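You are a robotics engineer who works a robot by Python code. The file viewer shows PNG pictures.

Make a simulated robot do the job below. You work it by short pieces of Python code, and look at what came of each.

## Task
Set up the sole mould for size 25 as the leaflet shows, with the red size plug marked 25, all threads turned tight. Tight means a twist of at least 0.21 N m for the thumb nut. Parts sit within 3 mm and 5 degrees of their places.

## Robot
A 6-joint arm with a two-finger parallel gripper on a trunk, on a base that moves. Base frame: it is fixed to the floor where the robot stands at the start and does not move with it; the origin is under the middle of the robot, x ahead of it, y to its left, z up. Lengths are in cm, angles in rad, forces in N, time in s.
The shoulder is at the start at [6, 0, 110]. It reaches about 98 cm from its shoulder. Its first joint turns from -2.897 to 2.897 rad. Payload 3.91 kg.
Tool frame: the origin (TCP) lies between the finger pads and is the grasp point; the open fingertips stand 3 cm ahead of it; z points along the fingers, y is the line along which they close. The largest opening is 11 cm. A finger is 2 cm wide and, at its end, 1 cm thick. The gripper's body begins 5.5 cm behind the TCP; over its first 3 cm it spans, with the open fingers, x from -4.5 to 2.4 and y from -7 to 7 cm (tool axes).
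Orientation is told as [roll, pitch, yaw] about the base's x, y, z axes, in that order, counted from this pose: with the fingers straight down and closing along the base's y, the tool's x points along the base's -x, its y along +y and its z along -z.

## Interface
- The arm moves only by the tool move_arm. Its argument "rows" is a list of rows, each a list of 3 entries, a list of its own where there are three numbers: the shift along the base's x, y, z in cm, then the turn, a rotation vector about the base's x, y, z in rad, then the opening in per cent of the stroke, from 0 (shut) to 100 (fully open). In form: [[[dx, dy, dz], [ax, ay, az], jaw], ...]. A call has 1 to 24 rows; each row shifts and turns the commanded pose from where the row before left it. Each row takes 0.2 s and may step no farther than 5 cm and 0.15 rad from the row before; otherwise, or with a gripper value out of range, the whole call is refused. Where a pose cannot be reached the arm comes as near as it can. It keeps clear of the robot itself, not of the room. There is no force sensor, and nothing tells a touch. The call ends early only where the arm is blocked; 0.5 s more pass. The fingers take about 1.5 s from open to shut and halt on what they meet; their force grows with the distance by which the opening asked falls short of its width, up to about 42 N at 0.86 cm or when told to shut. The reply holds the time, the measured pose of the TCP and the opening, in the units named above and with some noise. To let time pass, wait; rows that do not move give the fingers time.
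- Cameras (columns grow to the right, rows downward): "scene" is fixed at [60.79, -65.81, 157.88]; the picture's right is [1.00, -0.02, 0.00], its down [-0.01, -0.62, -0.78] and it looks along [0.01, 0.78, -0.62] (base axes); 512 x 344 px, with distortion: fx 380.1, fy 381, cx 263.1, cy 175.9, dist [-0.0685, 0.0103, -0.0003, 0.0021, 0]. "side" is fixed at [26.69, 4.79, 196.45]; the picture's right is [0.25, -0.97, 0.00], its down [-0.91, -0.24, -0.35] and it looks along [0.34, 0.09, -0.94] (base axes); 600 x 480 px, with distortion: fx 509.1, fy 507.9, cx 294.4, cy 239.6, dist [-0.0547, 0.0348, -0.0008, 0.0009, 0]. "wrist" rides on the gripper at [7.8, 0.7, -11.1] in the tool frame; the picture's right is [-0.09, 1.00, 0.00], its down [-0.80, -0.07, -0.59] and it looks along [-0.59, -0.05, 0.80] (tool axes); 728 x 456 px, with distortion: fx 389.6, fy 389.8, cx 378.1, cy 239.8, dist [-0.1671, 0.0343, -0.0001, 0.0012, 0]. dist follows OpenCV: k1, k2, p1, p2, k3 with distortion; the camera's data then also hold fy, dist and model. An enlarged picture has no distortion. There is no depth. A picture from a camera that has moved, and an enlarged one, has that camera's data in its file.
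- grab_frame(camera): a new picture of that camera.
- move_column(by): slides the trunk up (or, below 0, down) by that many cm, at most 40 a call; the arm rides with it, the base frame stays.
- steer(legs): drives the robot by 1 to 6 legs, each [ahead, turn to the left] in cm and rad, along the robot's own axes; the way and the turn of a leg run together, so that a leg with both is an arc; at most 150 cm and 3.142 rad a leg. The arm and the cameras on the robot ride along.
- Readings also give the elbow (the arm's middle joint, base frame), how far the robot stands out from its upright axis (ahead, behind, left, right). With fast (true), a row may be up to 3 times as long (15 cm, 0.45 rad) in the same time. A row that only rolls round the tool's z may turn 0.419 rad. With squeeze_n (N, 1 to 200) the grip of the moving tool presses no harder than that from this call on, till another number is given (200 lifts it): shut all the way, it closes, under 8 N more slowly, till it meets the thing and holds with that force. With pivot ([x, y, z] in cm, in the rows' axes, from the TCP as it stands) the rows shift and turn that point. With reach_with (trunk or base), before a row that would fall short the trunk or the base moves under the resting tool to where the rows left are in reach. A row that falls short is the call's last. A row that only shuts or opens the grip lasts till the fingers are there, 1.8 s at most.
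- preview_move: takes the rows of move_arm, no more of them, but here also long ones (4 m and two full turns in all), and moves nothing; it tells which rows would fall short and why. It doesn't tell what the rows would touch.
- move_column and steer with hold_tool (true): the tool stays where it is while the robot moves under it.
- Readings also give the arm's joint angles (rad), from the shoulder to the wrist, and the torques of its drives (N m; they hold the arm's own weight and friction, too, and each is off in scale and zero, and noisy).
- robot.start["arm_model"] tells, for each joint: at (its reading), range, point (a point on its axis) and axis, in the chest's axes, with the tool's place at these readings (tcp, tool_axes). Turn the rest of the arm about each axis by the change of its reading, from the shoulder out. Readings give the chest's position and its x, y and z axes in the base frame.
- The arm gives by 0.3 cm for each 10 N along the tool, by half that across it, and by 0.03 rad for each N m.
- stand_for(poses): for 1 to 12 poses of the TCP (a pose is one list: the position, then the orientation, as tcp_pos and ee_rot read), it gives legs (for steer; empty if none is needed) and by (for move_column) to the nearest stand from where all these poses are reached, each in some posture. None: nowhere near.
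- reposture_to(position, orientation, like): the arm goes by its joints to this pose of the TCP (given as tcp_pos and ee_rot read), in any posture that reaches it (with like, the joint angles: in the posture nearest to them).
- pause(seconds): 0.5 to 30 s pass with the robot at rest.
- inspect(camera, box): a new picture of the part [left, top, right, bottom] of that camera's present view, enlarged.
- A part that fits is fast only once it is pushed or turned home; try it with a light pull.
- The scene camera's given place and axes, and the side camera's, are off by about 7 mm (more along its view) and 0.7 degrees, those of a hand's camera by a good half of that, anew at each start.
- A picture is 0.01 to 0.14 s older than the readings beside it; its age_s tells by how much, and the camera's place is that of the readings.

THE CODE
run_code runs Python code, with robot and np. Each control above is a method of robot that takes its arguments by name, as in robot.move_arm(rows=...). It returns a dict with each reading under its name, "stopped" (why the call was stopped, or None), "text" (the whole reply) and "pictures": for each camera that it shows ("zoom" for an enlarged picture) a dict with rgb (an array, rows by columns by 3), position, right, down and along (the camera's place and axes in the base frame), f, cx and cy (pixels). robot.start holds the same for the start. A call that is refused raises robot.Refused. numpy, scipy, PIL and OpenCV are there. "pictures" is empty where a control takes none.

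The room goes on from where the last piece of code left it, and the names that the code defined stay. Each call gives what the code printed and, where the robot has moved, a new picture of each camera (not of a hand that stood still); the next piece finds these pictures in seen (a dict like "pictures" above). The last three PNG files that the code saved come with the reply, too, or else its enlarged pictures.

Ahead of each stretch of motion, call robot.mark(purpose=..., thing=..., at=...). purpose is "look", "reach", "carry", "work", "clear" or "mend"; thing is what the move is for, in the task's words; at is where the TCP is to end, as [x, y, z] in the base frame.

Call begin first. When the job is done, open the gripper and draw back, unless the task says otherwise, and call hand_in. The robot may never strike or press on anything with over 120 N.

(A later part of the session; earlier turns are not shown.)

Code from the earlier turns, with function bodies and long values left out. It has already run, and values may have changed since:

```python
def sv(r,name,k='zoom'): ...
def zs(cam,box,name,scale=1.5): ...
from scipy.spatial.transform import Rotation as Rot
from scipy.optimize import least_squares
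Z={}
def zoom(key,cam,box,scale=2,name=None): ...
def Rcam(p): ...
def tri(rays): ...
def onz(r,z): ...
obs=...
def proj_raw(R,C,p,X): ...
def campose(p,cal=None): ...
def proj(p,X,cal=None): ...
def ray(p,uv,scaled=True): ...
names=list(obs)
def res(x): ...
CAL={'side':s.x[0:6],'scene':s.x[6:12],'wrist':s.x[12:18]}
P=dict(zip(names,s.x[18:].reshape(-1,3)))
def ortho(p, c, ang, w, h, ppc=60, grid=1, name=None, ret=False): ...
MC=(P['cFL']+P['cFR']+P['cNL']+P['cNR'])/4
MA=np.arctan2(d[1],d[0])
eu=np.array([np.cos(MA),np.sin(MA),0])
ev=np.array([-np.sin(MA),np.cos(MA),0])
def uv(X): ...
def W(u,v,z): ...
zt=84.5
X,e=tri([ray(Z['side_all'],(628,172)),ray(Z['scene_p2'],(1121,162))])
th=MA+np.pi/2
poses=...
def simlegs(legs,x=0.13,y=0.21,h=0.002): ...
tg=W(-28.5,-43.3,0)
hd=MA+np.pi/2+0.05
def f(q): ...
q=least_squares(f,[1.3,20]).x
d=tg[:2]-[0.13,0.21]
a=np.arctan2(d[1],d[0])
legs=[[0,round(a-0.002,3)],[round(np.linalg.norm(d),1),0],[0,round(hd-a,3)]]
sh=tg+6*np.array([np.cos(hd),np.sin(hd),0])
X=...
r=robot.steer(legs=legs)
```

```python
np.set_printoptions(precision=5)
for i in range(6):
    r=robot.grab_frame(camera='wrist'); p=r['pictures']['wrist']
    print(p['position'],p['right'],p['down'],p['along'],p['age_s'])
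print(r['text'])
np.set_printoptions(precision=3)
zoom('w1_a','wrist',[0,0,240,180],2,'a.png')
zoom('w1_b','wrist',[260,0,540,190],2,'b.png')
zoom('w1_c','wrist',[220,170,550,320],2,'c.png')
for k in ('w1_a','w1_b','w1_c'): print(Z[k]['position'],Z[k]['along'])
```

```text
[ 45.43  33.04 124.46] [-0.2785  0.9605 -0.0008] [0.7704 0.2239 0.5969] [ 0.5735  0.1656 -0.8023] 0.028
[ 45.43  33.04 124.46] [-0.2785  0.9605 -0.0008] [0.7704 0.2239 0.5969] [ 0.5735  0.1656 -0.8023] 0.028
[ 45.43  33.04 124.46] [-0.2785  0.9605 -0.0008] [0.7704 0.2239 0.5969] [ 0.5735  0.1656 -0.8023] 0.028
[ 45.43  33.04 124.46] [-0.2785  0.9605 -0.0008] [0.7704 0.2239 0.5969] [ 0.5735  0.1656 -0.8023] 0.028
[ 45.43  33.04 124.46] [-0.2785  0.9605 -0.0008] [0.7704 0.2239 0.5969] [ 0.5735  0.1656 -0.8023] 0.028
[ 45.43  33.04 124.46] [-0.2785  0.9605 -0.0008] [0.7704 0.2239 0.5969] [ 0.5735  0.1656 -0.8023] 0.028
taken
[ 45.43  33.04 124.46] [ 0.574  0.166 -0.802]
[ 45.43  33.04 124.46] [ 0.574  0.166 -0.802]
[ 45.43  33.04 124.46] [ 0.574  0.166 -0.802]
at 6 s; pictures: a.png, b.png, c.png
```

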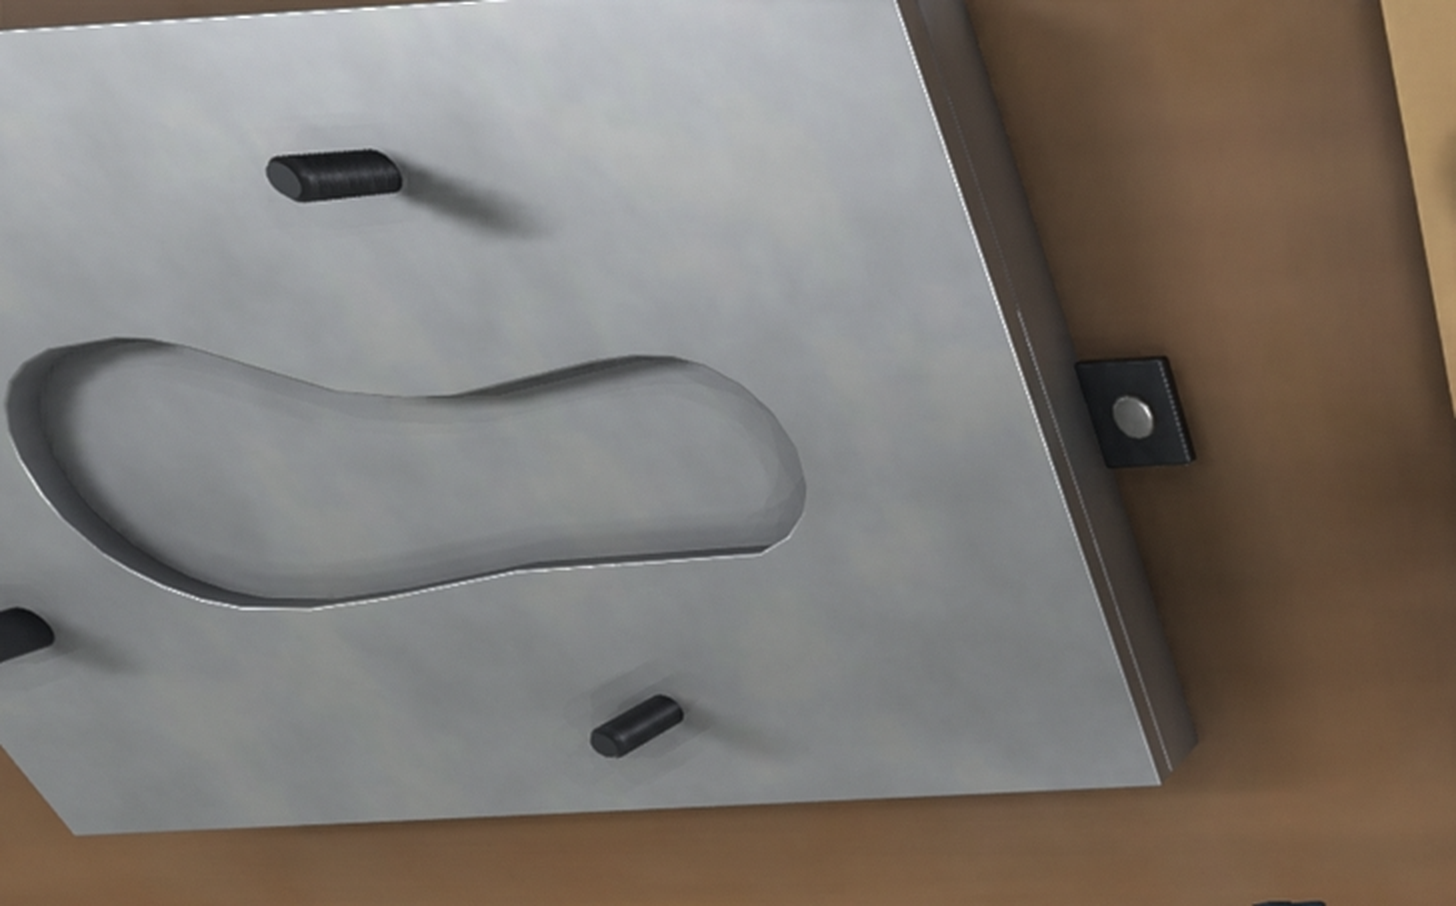

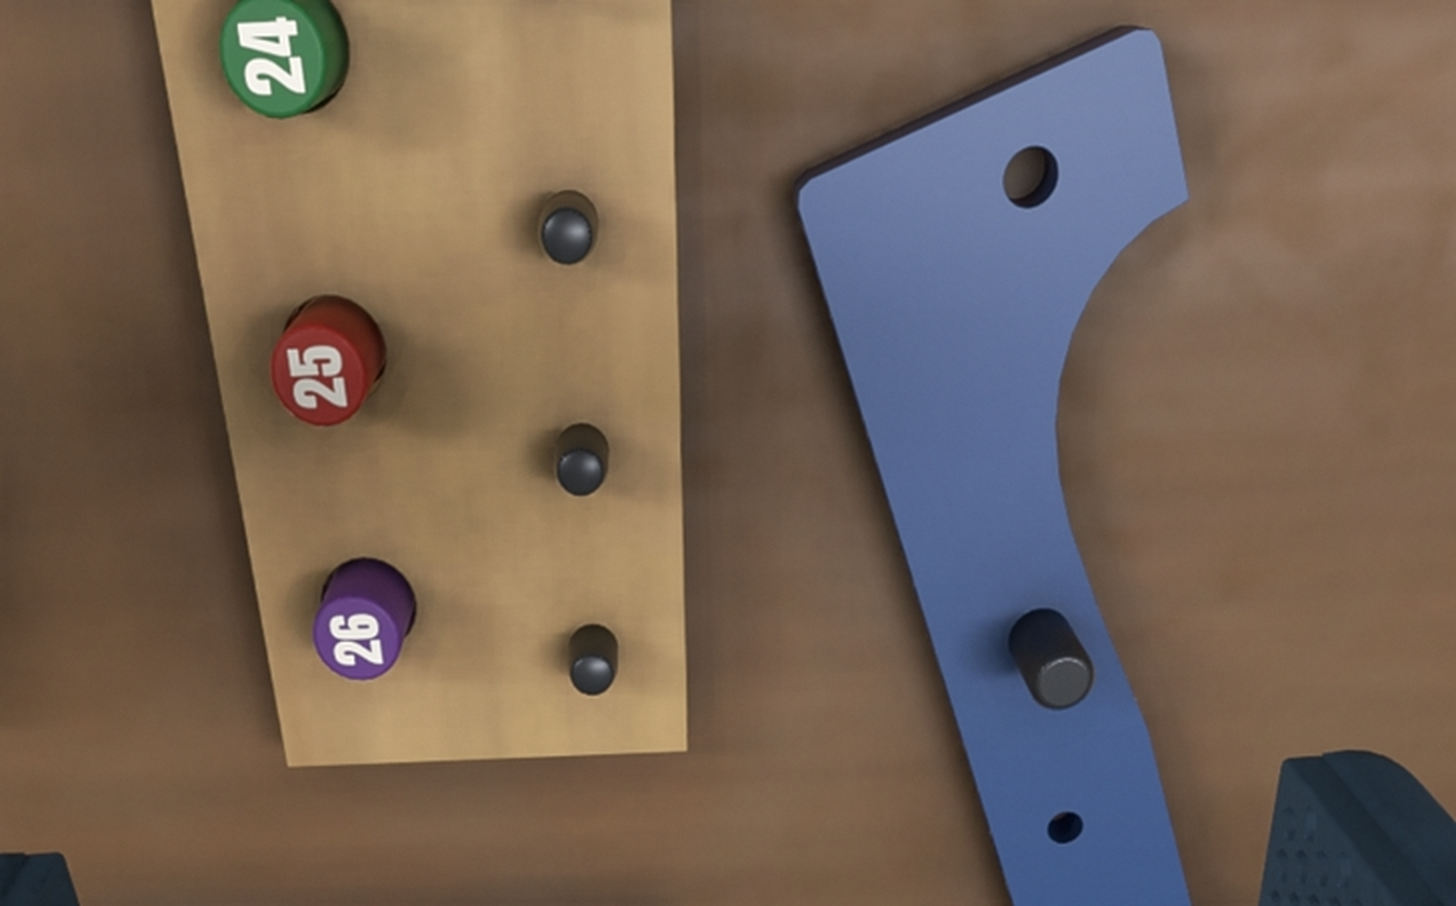

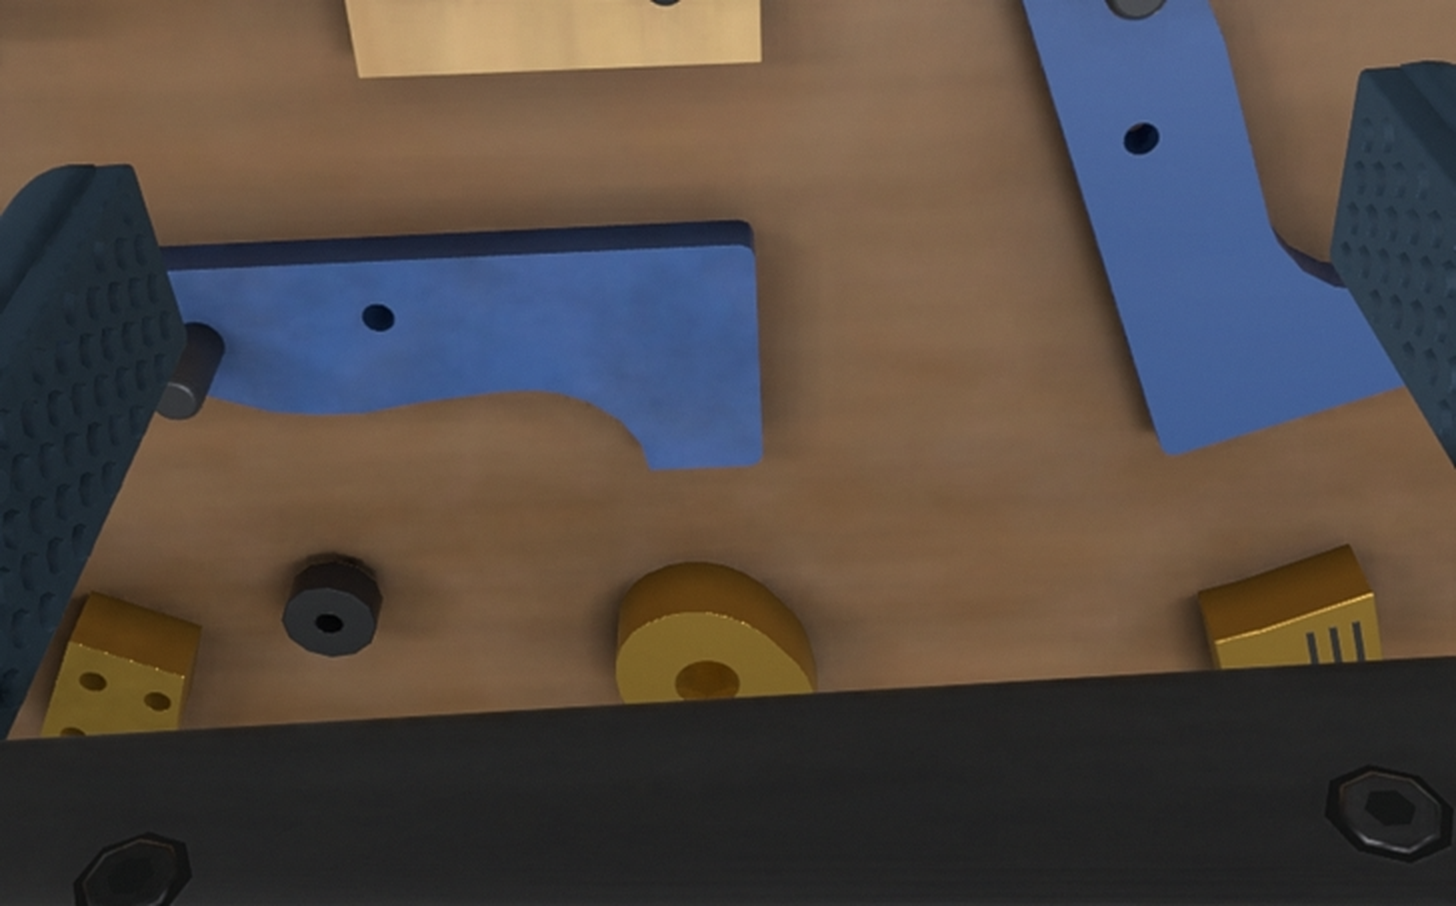

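```python
zoom('w1_fl','wrist',[180,150,300,250],2,'a.png')
zoom('w1_fr','wrist',[490,135,610,235],2,'b.png')
zoom('sc1_g','scene',[195,35,280,100],2.5,'c.png')
zoom('side_base2','side',[262,205,420,320],2)
Rz=lambda a: Rot.from_euler('z',a).as_matrix()
R0=np.diag([-1.,1,-1])
def Rtool(e): return Rot.from_euler('xyz',e).as_matrix()@R0
T1=(np.array([52.97,35.18,113.21]),Rtool([-0.003,-0.002,0.372]))
for k in ('w1_fl','w1_fr','sc1_g'):
    print(k,proj(Z[k],np.array([T1[0]+T1[1]@np.array([x,y,3]) for y in(-5.5,5.5) for x in (-1,1)])).round(0).tolist())
p=Z['w1_a']; print(T1[1].T@(p['position']-T1[0]), (Rcam(p)@T1[1]).round(4))
p=Z['wrist_base']; T0=(np.array([44.0,2.72,113.32]),Rtool([0,-0.001,0])); print(T0[1].T@(p['position']-T0[0]), (Rcam(p)@T0[1]).round(4))
```

```text
w1_fl [[872.0, 598.0], [750.0, 235.0], [3114.0, 429.0], [3166.0, 38.0]]
w1_fr [[-1866.0, 736.0], [-1985.0, 381.0], [326.0, 570.0], [376.0, 188.0]]
sc1_g [[737.0, 786.0], [649.0, 803.0], [575.0, 586.0], [493.0, 601.0]]
[  7.78    0.713 -11.268] [[-0.09   0.996 -0.002]
 [-0.8   -0.073 -0.595]
 [-0.593 -0.052  0.804]]
[  7.839   0.6   -11.198] [[-0.087  0.996  0.   ]
 [-0.801 -0.07  -0.595]
 [-0.593 -0.052  0.804]]
at 6 s; pictures: a.png, b.png, c.png
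```

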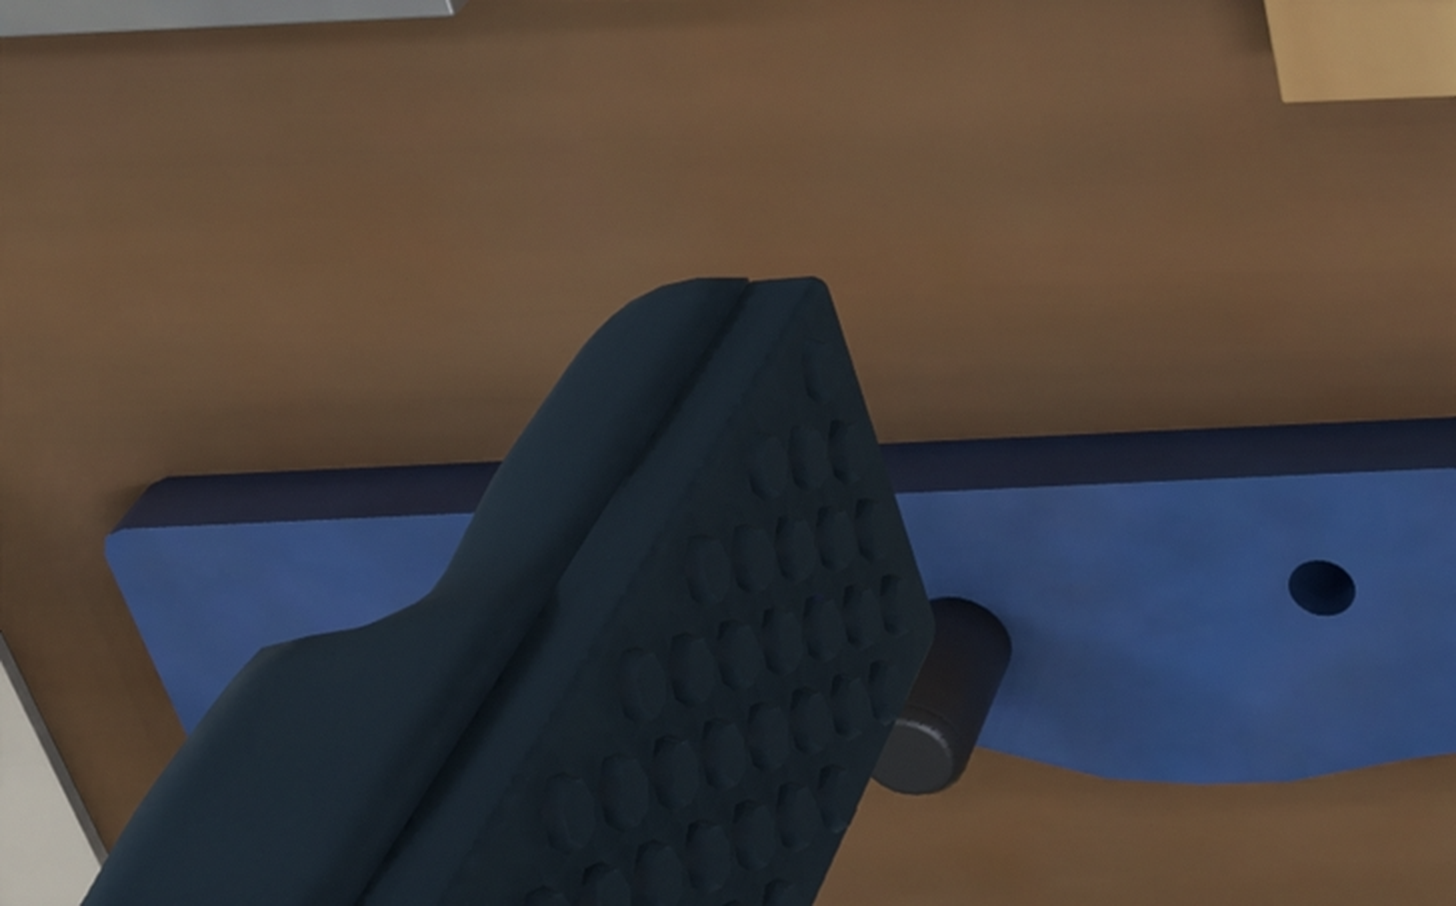

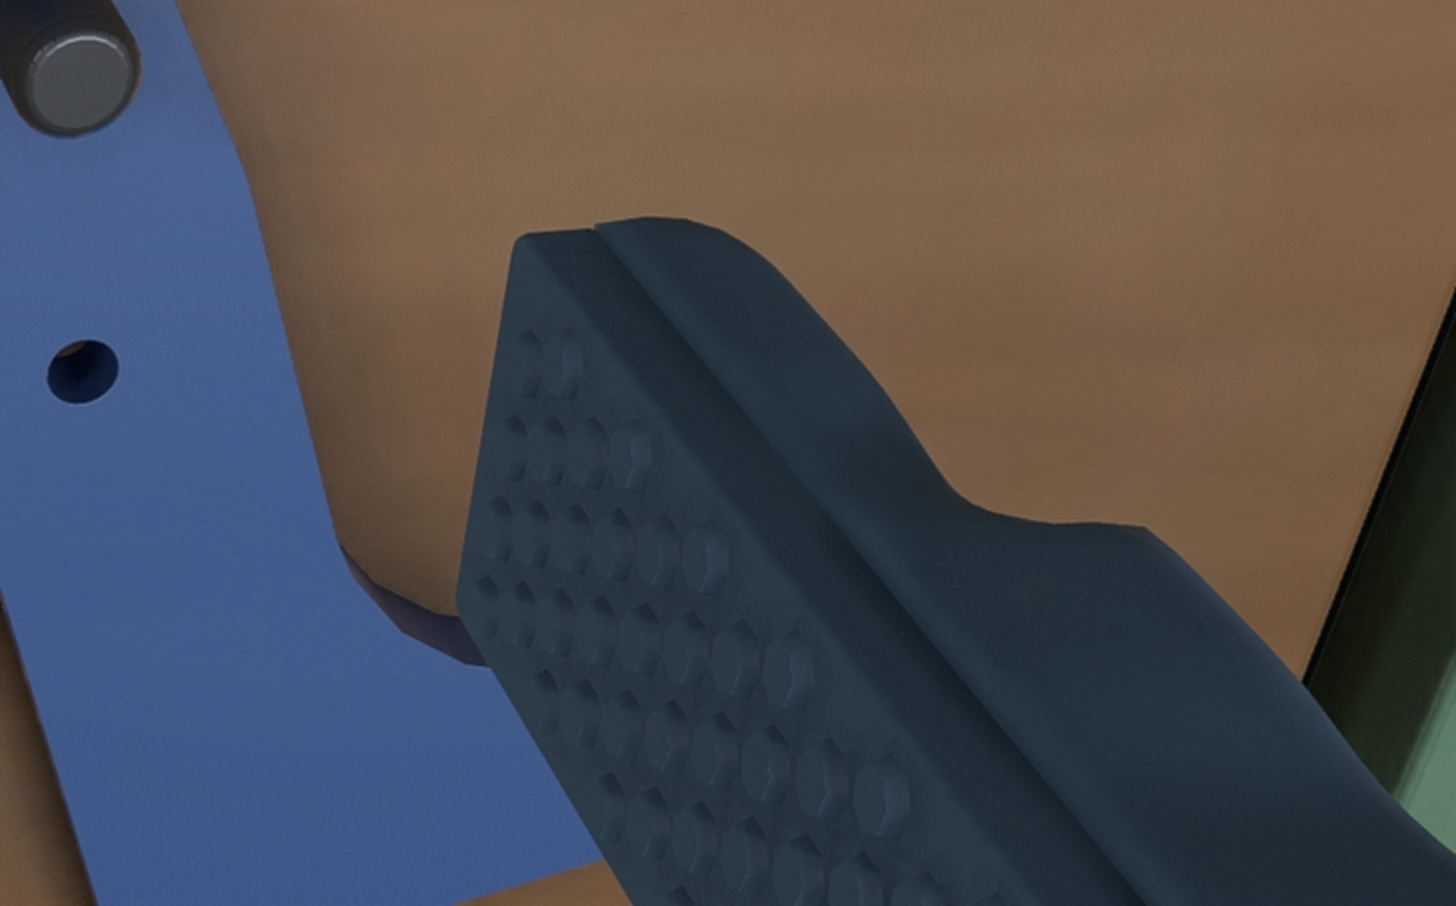

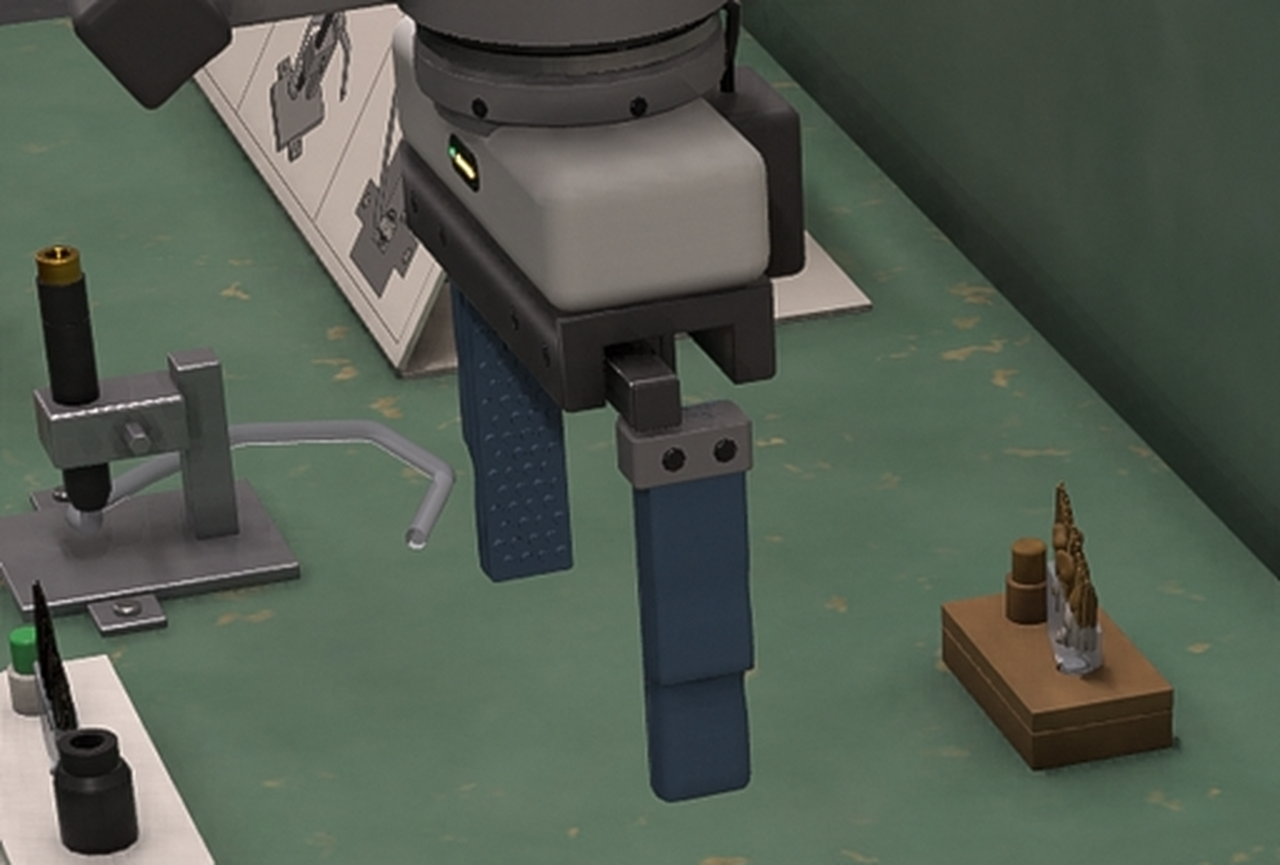

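```python
def add(view,d):
    for k,px in d.items(): obs.setdefault(k,{})[view]=px
add('w1_a',{'sN':(285,181),'sF':(605,743),'cFL':(1161,785),'cFR':(75,835)})
add('w1_b',{'p24':(272,58),'p25':(318,375),'p26':(358,639),'rkFR':(288,766),'rkFL':(687,751),'A_h1':(1030,177),'A_h2':(1065,827),'A_k':(1064,680)})
add('w1_c',{'B_h2':(378,317),'nut1':(329,622),'toe_h':(707,682),'m3':(1215,642),'m4':(1373,594),'m3b':(1199,593),'m4b':(1351,546),'hA':(92,681),'hB':(157,701),'hcA':(78,643),'hcB':(185,675),'hcAb':(92,593),'hcBb':(201,628)})
add('side_b',{'hA':(932,299),'hB':(861,272),'hC':(975,216),'hD':(904,189),'hcA':(948,357),'hcB':(823,310),'hcAb':(950,401),'hcBb':(828,354)})
levels=[['cFL','cFR','cNR','cNL'],['rkFL','rkFR','rkNR','rkNL'],['A_h1','A_h2','B_h1','B_h2'],['toe_h','toe_c1','m1','m2','m3','m4','hA','hB','hC','hD','hcA','hcB'],['nut1','nut2'],['sF','sN'],['dF','dN'],['A_k','B_k'],['m3b','m4b','hcAb','hcBb'],['p24','p25','p26']]
MT=np.array([7.8,0.68,-11.15]); MR=Rcam(Z['wrist_base'])@Rtool([0,0,0])   # nominal mount
def toolpose_given(p):
    Rt=Rcam(p).T@MR
    return np.array(p['position'])-Rt@MT,Rt
def vid(p): return tuple(np.round(p['position'],2))
fing=[('w1_fl',(1,-1),(824,274)),('w1_fl',(-1,-1),(937,635)),('w1_fr',(1,1),(515,233)),('w1_fr',(-1,1),(455,608))]
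fing_sc=[('sc1_g','w1_fl',(1,1),(494,583)),('sc1_g','w1_fl',(-1,1),(573,569))]
VD={}
def campose(p,cal=None,vd=None):
    c=(cal or CAL)[p['cam']]
    R0=Rcam(p); C=np.array(p['position'],float)+R0.T@c[:3]
    R=Rot.from_rotvec(c[3:]).as_matrix()@R0
    if p['cam']=='wrist':
        dv=(VD if vd is None else vd).get(vid(p))
        if dv is not None:
            C=C+dv[:3]; R=R@Rot.from_rotvec(dv[3:]).as_matrix().T
    return R,C
def proj(p,X,cal=None,vd=None):
    R,C=campose(p,cal,vd); return proj_raw(R,C,p,X)
SIGV=np.array([0.04]*3+[0.001]*3)
def BA(verbose=True,thr=2.5):
    global CAL,VD,P,FW
    names=list(obs)
    views=sorted({vid(Z[c]) for k in names for c in obs[k] if Z[c]['cam']=='wrist'})
    X0=[]
    for k in names:
        if k in P: X0.append(P[k])
        elif len(obs[k])>1: X0.append(tri([ray(Z[c],u) for c,u in obs[k].items()])[0])
        else:
            (c,u),=obs[k].items(); X0.append(onz(ray(Z[c],u),86.7))
    idx={k:i for i,k in enumerate(names)}
    byv={}
    for k in names:
        for c,u in obs[k].items(): byv.setdefault(c,[]).append((idx[k],u))
    byv={c:(np.array([a for a,b in L]),np.array([b for a,b in L],float)) for c,L in byv.items()}
    nv=len(views)
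    def unpack(x):
        cal={'side':x[0:6],'scene':x[6:12],'wrist':x[12:18]}
        vd=dict(zip(views,x[19:19+6*nv].reshape(-1,6)))
        return cal,x[18],vd,x[19+6*nv:].reshape(-1,3)
    def res(x):
        cal,fw,vd,X=unpack(x); r=[]
        for c,(I,U) in byv.items():
            r.append(((proj(Z[c],X[I],cal,vd)-U)/Z[c].get('sig',1.2)).ravel())
        for c,sg in(('side',1),('scene',1),('wrist',0.55)):
            r.append(cal[c][:3]/(np.array([.45,.45,.8])*sg));r.append(cal[c][3:]/(0.008*sg))
        for v in views: r.append(vd[v]/SIGV)
        for L in levels:
            z=X[[idx[k] for k in L if k in idx],2]; r.append((z-z.mean())/0.015)
        for c,(sx,sy),u in fing:
            t,Rt=toolpose_given(Z[c]); r.append((proj(Z[c],t+Rt@[sx*fw,sy*5.5,3],cal,{})[0]-u)/8)
        for c,w,(sx,sy),u in fing_sc:
            t,Rt=toolpose_given(Z[w]); r.append((proj(Z[c],t+Rt@[sx*fw,sy*5.5,3],cal,{})[0]-u)/4)
        return np.concatenate(r)
    x0=np.r_[CAL['side'],CAL['scene'],CAL['wrist'],1.0,np.array([VD.get(v,np.zeros(6)) for v in views]).ravel(),np.array(X0).ravel()]
    s=least_squares(res,x0,x_scale='jac',max_nfev=15)
    CAL,FW,VD,X=unpack(s.x); P.update(zip(names,X))
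    cov=np.linalg.inv(s.jac.T@s.jac); sd=np.sqrt(np.diag(cov))
    print('cost',round(s.cost,1),'n',len(s.fun),'p',len(x0),'fw',round(FW,3))
    np.set_printoptions(precision=4)
    print(s.x[:18].reshape(3,6)); print('sd wrist',sd[12:18],'sd pt0',sd[19+6*nv:22+6*nv])
    for v in views: print('  view',np.array(v),VD[v])
    np.set_printoptions(precision=3)
    for k in names:
        e={c:np.round(proj(Z[c],P[k])[0]-u,1).tolist() for c,u in obs[k].items()}
        bad={c:v for c,v in e.items() if np.abs(v).max()>thr}
        if verbose or bad: print(k,P[k],bad)
    print('finger res',[np.round(proj(Z[c],toolpose_given(Z[c])[0]+toolpose_given(Z[c])[1]@[sx*FW,sy*5.5,3],None,{})[0]-u).tolist() for c,(sx,sy),u in fing])
    print('plate',np.linalg.norm(P['cFL']-P['cFR']),np.linalg.norm(P['cFL']-P['cNL']))
import time; t=time.time(); BA(); print(time.time()-t)
```

```text
cost 58.7 n 297 p 148 fw 0.972
[[ 0.2451  0.3919  0.6269  0.0027 -0.003   0.0005]
 [-0.2428  0.1479 -2.0322  0.0068  0.0096 -0.0073]
 [-0.4054 -0.0863  0.6071 -0.0008 -0.0002  0.0034]]
sd wrist [0.0279 0.0337 0.0441 0.0017 0.0013 0.0014] sd pt0 [0.0792 0.0554 0.0982]
  view [ 36.15   3.32 124.51] [-0.0005  0.0313  0.013   0.0006 -0.0002 -0.0003]
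  view [ 45.43  33.04 124.46] [-0.0066 -0.0062  0.0291 -0.0004 -0.0001  0.0007]
cFL [66.129 20.005 86.772] {}
cFR [75.985 -8.357 86.771] {}
cNR [ 59.988 -13.921  86.765] {}
cNL [50.129 14.405 86.771] {}
sF [67.519  7.789 89.252] {}
sN [56.594  3.946 89.258] {}
dF [69.798 -7.073 88.792] {}
dN [64.133 -9.054 88.794] {}
rkFL [61.712 38.895 85.798] {}
rkFR [64.923 29.456 85.802] {}
rkNR [46.985 23.295 85.802] {}
rkNL [43.77  32.706 85.8  ] {}
A_h1 [47.908 41.928 85.219] {}
A_h2 [61.188 49.057 85.221] {}
A_k [56.791 46.286 87.9  ] {}
B_h1 [79.813 18.076 85.217] {}
B_h2 [72.223 31.107 85.219] {}
B_k [74.564 26.402 87.904] {}
toe_h [82.409 43.716 86.127] {}
toe_c1 [86.575 44.519 86.125] {}
nut1 [83.657 31.611 85.724] {}
nut2 [72.16  69.214 85.726] {}
m1 [76.795 64.938 86.119] {}
m2 [79.004 60.586 86.124] {}
m3 [76.114 58.495 86.12 ] {}
m4 [72.885 62.174 86.125] {}
m3b [76.052 58.464 83.939] {}
m4b [72.85  62.128 83.94 ] {}
p25 [55.125 28.827 87.963] {}
p24 [49.94  27.054 87.962] {}
p26 [60.338 30.641 87.961] {}
hA [87.959 24.753 86.127] {}
hB [88.281 26.836 86.126] {}
hcA [86.384 24.02  86.115] {'w1_c': [-4.1, -0.9], 'side_b': [-3.6, -1.5]}
hcB [86.881 27.542 86.122] {}
hcAb [86.268 23.915 83.939] {}
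hcBb [86.825 27.51  83.94 ] {}
hC [90.738 24.347 86.123] {}
hD [91.064 26.434 86.123] {}
finger res [[4.0, -1.0], [5.0, -4.0], [-7.0, 0.0], [-9.0, 2.0]]
plate 30.026266755786274 16.95134451402646
2.841050386428833
at 6 s; pictures: none, as the robot has not moved
```

```python
def frame_update():
    global MC,MA,eu,ev
    MC=(P['cFL']+P['cFR']+P['cNL']+P['cNR'])/4
    d=(P['cFR']-P['cFL'])+(P['cNR']-P['cNL']); MA=np.arctan2(d[1],d[0])
    eu=np.array([np.cos(MA),np.sin(MA),0]);ev=np.array([-np.sin(MA),np.cos(MA),0])
frame_update()
LOG=[]
S={'jaw':100.0}
def cur():
    p=robot.grab_frame(camera='wrist')['pictures']['wrist']
    t,R=toolpose_given(p); return t,R
def eul(R): return Rot.from_matrix(R@R0).as_euler('xyz')
def Ryaw(a): return Rz(a)@R0
def plan(t0,Ra,wps,v=4.0,w=0.145,blend=4.0,nmin=2,ramp=2.0):
    # wps: list of (pos,R,jaw); rounded corners, eased speed
    pts=[np.r_[t0,0,0,0,S['jaw']]]
    Rp=Ra; acc=np.zeros(3); base=Rot.from_matrix(Ra)
    yaw0=eul(Ra); e_prev=yaw0.copy(); pts=[np.r_[t0,yaw0,S['jaw']]]
    for pos,R,j in wps:
        e=np.array(R,float) if np.shape(R)==(3,) else eul(R)
        if np.shape(R)!=(3,): e[2]=e_prev[2]+(e[2]-e_prev[2]+np.pi)%(2*np.pi)-np.pi
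        e_prev=e; pts.append(np.r_[pos,e,j])
    pts=np.array(pts); dense=[pts[0]]
    for i in range(1,len(pts)-1):
        a,b,c=pts[i-1],pts[i],pts[i+1]
        la=max(np.linalg.norm(b[:3]-a[:3]),1e-6);lc=max(np.linalg.norm(c[:3]-b[:3]),1e-6)
        A=b+(a-b)*min(0.5,blend/la);C=b+(c-b)*min(0.5,blend/lc)
        for s in np.linspace(0,1,15): dense.append((1-s)**2*A+2*s*(1-s)*b+s*s*C)
    dense.append(pts[-1]); dense=np.array(dense)
    d=np.diff(dense,axis=0)
    cost=np.maximum(np.maximum(np.linalg.norm(d[:,:3],axis=1)/v,np.linalg.norm(d[:,3:6],axis=1)/w),1e-6)
    cum=np.r_[0,np.cumsum(cost)]; L=cum[-1]
    n=nmin
    while True:
        k=np.arange(n)+0.5; sp=np.minimum(1,np.minimum(k,n-k)/ramp)
        if sp.sum()>=L: break
        n+=1
    ss=np.r_[0,np.cumsum(sp)]/sp.sum()*L
    Q=np.stack([np.interp(ss,cum,dense[:,i]) for i in range(7)],1)
    rows=[]
    for a,b in zip(Q[:-1],Q[1:]):
        rv=(Rot.from_euler('xyz',b[3:6])*Rot.from_euler('xyz',a[3:6]).inv()).as_rotvec()
        rows.append([(b[:3]-a[:3]).round(4).tolist(),rv.round(5).tolist(),float(np.clip(round(b[6],2),0,100))])
    return rows
def run(rows,quiet=False,**kw):
    for i in range(0,len(rows),24):
        r=robot.move_arm(rows=rows[i:i+24],**kw)
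        S['jaw']=rows[i:i+24][-1][2]; S['last']=r
        t,R=cur()
        LOG.append((r['time'],np.array(r['tcp_pos']),np.array(r['ee_rot']),t,eul(R),np.array(r['joint angles']),np.array(r['joint torques']),r['opening']))
        if not quiet or r['stopped']:
            print('t',r['time'],'tcp',r['tcp_pos'],r['ee_rot'],'| cam-tcp',t,np.round(eul(R),4).tolist(),'open',r['opening'],'stopped',r['stopped'])
            print('   q',r['joint angles'],'tau',r['joint torques'])
        if r['stopped']: print(r['text']); break
    return r
def go(wps,sq=None,preview=True,**kw):
    t,R=cur(); rows=plan(t,R,wps,**kw)
    print('rows',len(rows))
    if preview:
        for_=robot.preview_move(rows=rows[:24]); 
        if S.get('showprev'): print(for_['text'])
    return run(rows,**({'squeeze_n':sq} if sq else {}))
hc=(P['hA']+P['hB']+P['hC']+P['hD'])/4; d=P['hC']+P['hD']-P['hA']-P['hB']; hy=np.arctan2(d[1],d[0]); print(hc,hy)
fw=np.array([np.cos(hy),np.sin(hy),0])
g=hc+0.4*fw
t,R=cur(); print(t,eul(R))
wps=[([g[0]-4,g[1]+2.5,98],Ryaw(hy),62),([g[0],g[1],92.8],Ryaw(hy),60)]
rows=plan(t,R,wps); print(len(rows)); print(robot.preview_move(rows=rows)['text'])
```

```text
[89.51  25.592 86.125] -0.1445051843832456
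[ 52.968  35.214 113.321] [-0.001 -0.001  0.369]
13
every row is in reach
at 6 s; pictures: scene, wrist, side
```

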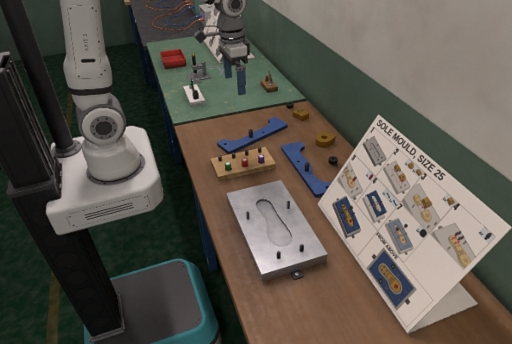

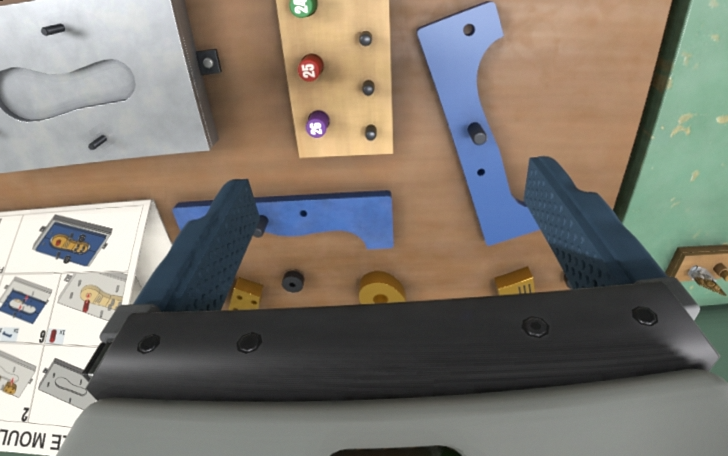

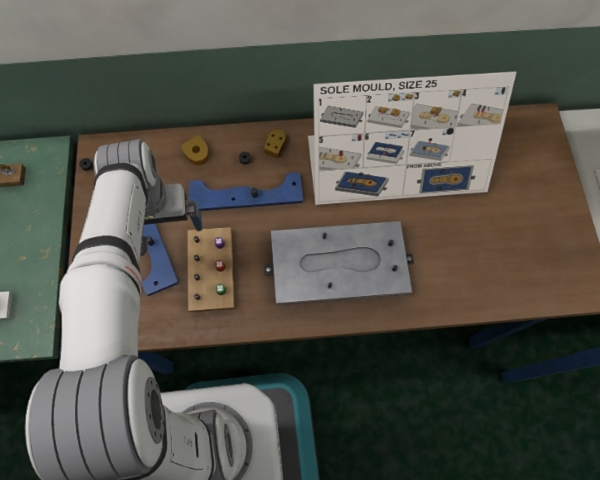

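```python
robot.mark(purpose='reach',thing='heel insert',at=[float(g[0]),float(g[1]),87.85])
r=run(rows)
zoom('w2_h','wrist',[300,100,480,260],2,'a.png');
```

```text
t 9.4 tcp [90.09, 25.28, 92.53] [0.004, -0.002, -0.141] | cam-tcp [90.048 25.133 92.669] [0.0053, 0.001, -0.1446] open 6.7 stopped None
   q [0.284, 1.068, 0.0, 0.958, 0.003, 1.114, 0.229] tau [-0.58, -25.73, 0.11, -7.79, -0.15, -0.12, -0.1]
at 9 s; pictures: scene, wrist, side, a.png
```

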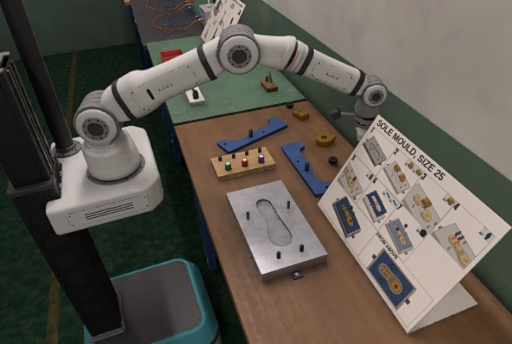

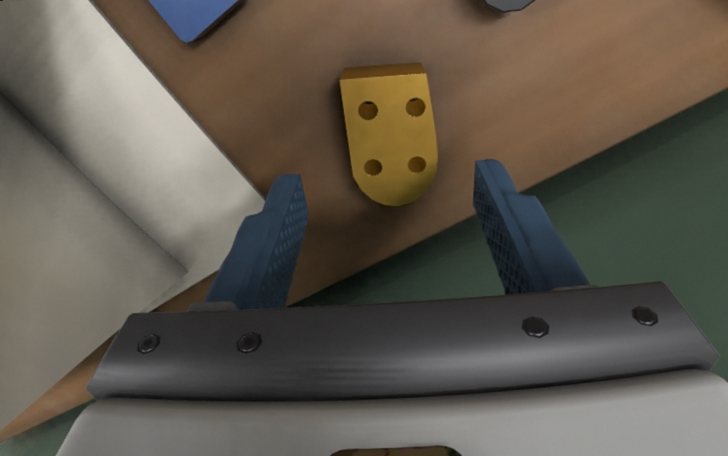

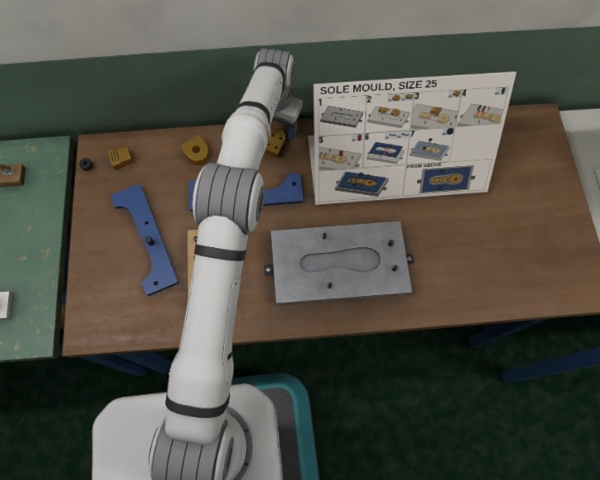

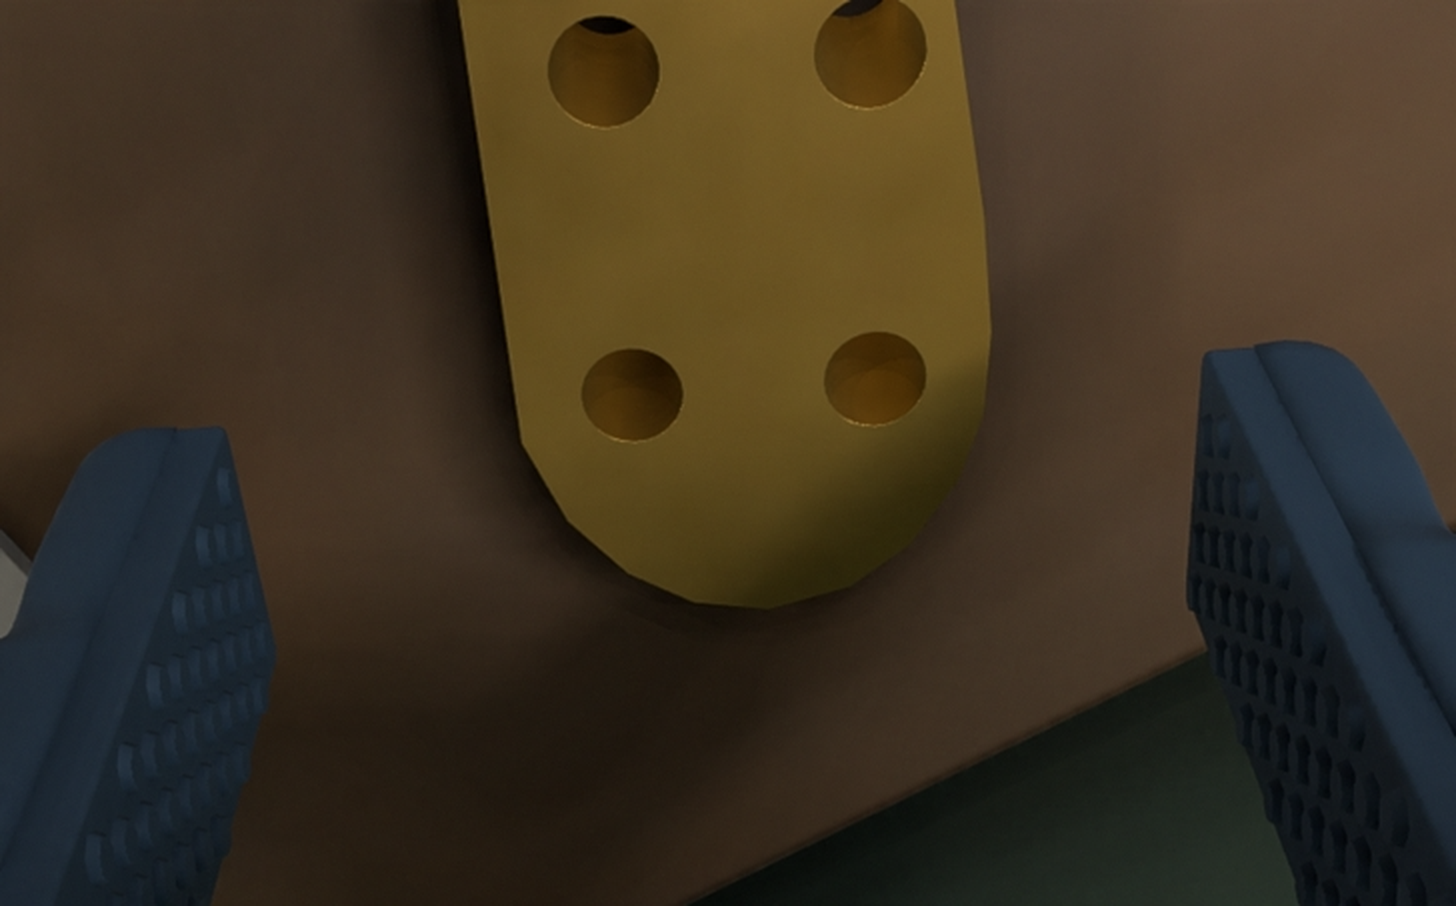

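```python
zoom('w2_h','wrist',[290,55,490,215],2,'a.png')
zoom('w2_all','wrist',[100,0,628,250],2,'b.png')
ortho(Z['w2_h'],hc,hy-np.pi,8,6,150,name='c.png')
print({k:proj(Z['w2_h'],P[k])[0].round(0).tolist() for k in ('hA','hB','hC','hD','hcA','hcB','hcAb','hcBb')})
```

```text
{'hA': [605.0, 347.0], 'hB': [861.0, 327.0], 'hC': [636.0, 657.0], 'hD': [870.0, 641.0], 'hcA': [466.0, 172.0], 'hcB': [920.0, 129.0], 'hcAb': [469.0, 96.0], 'hcBb': [889.0, 62.0]}
at 9 s; pictures: a.png, b.png, c.png
```

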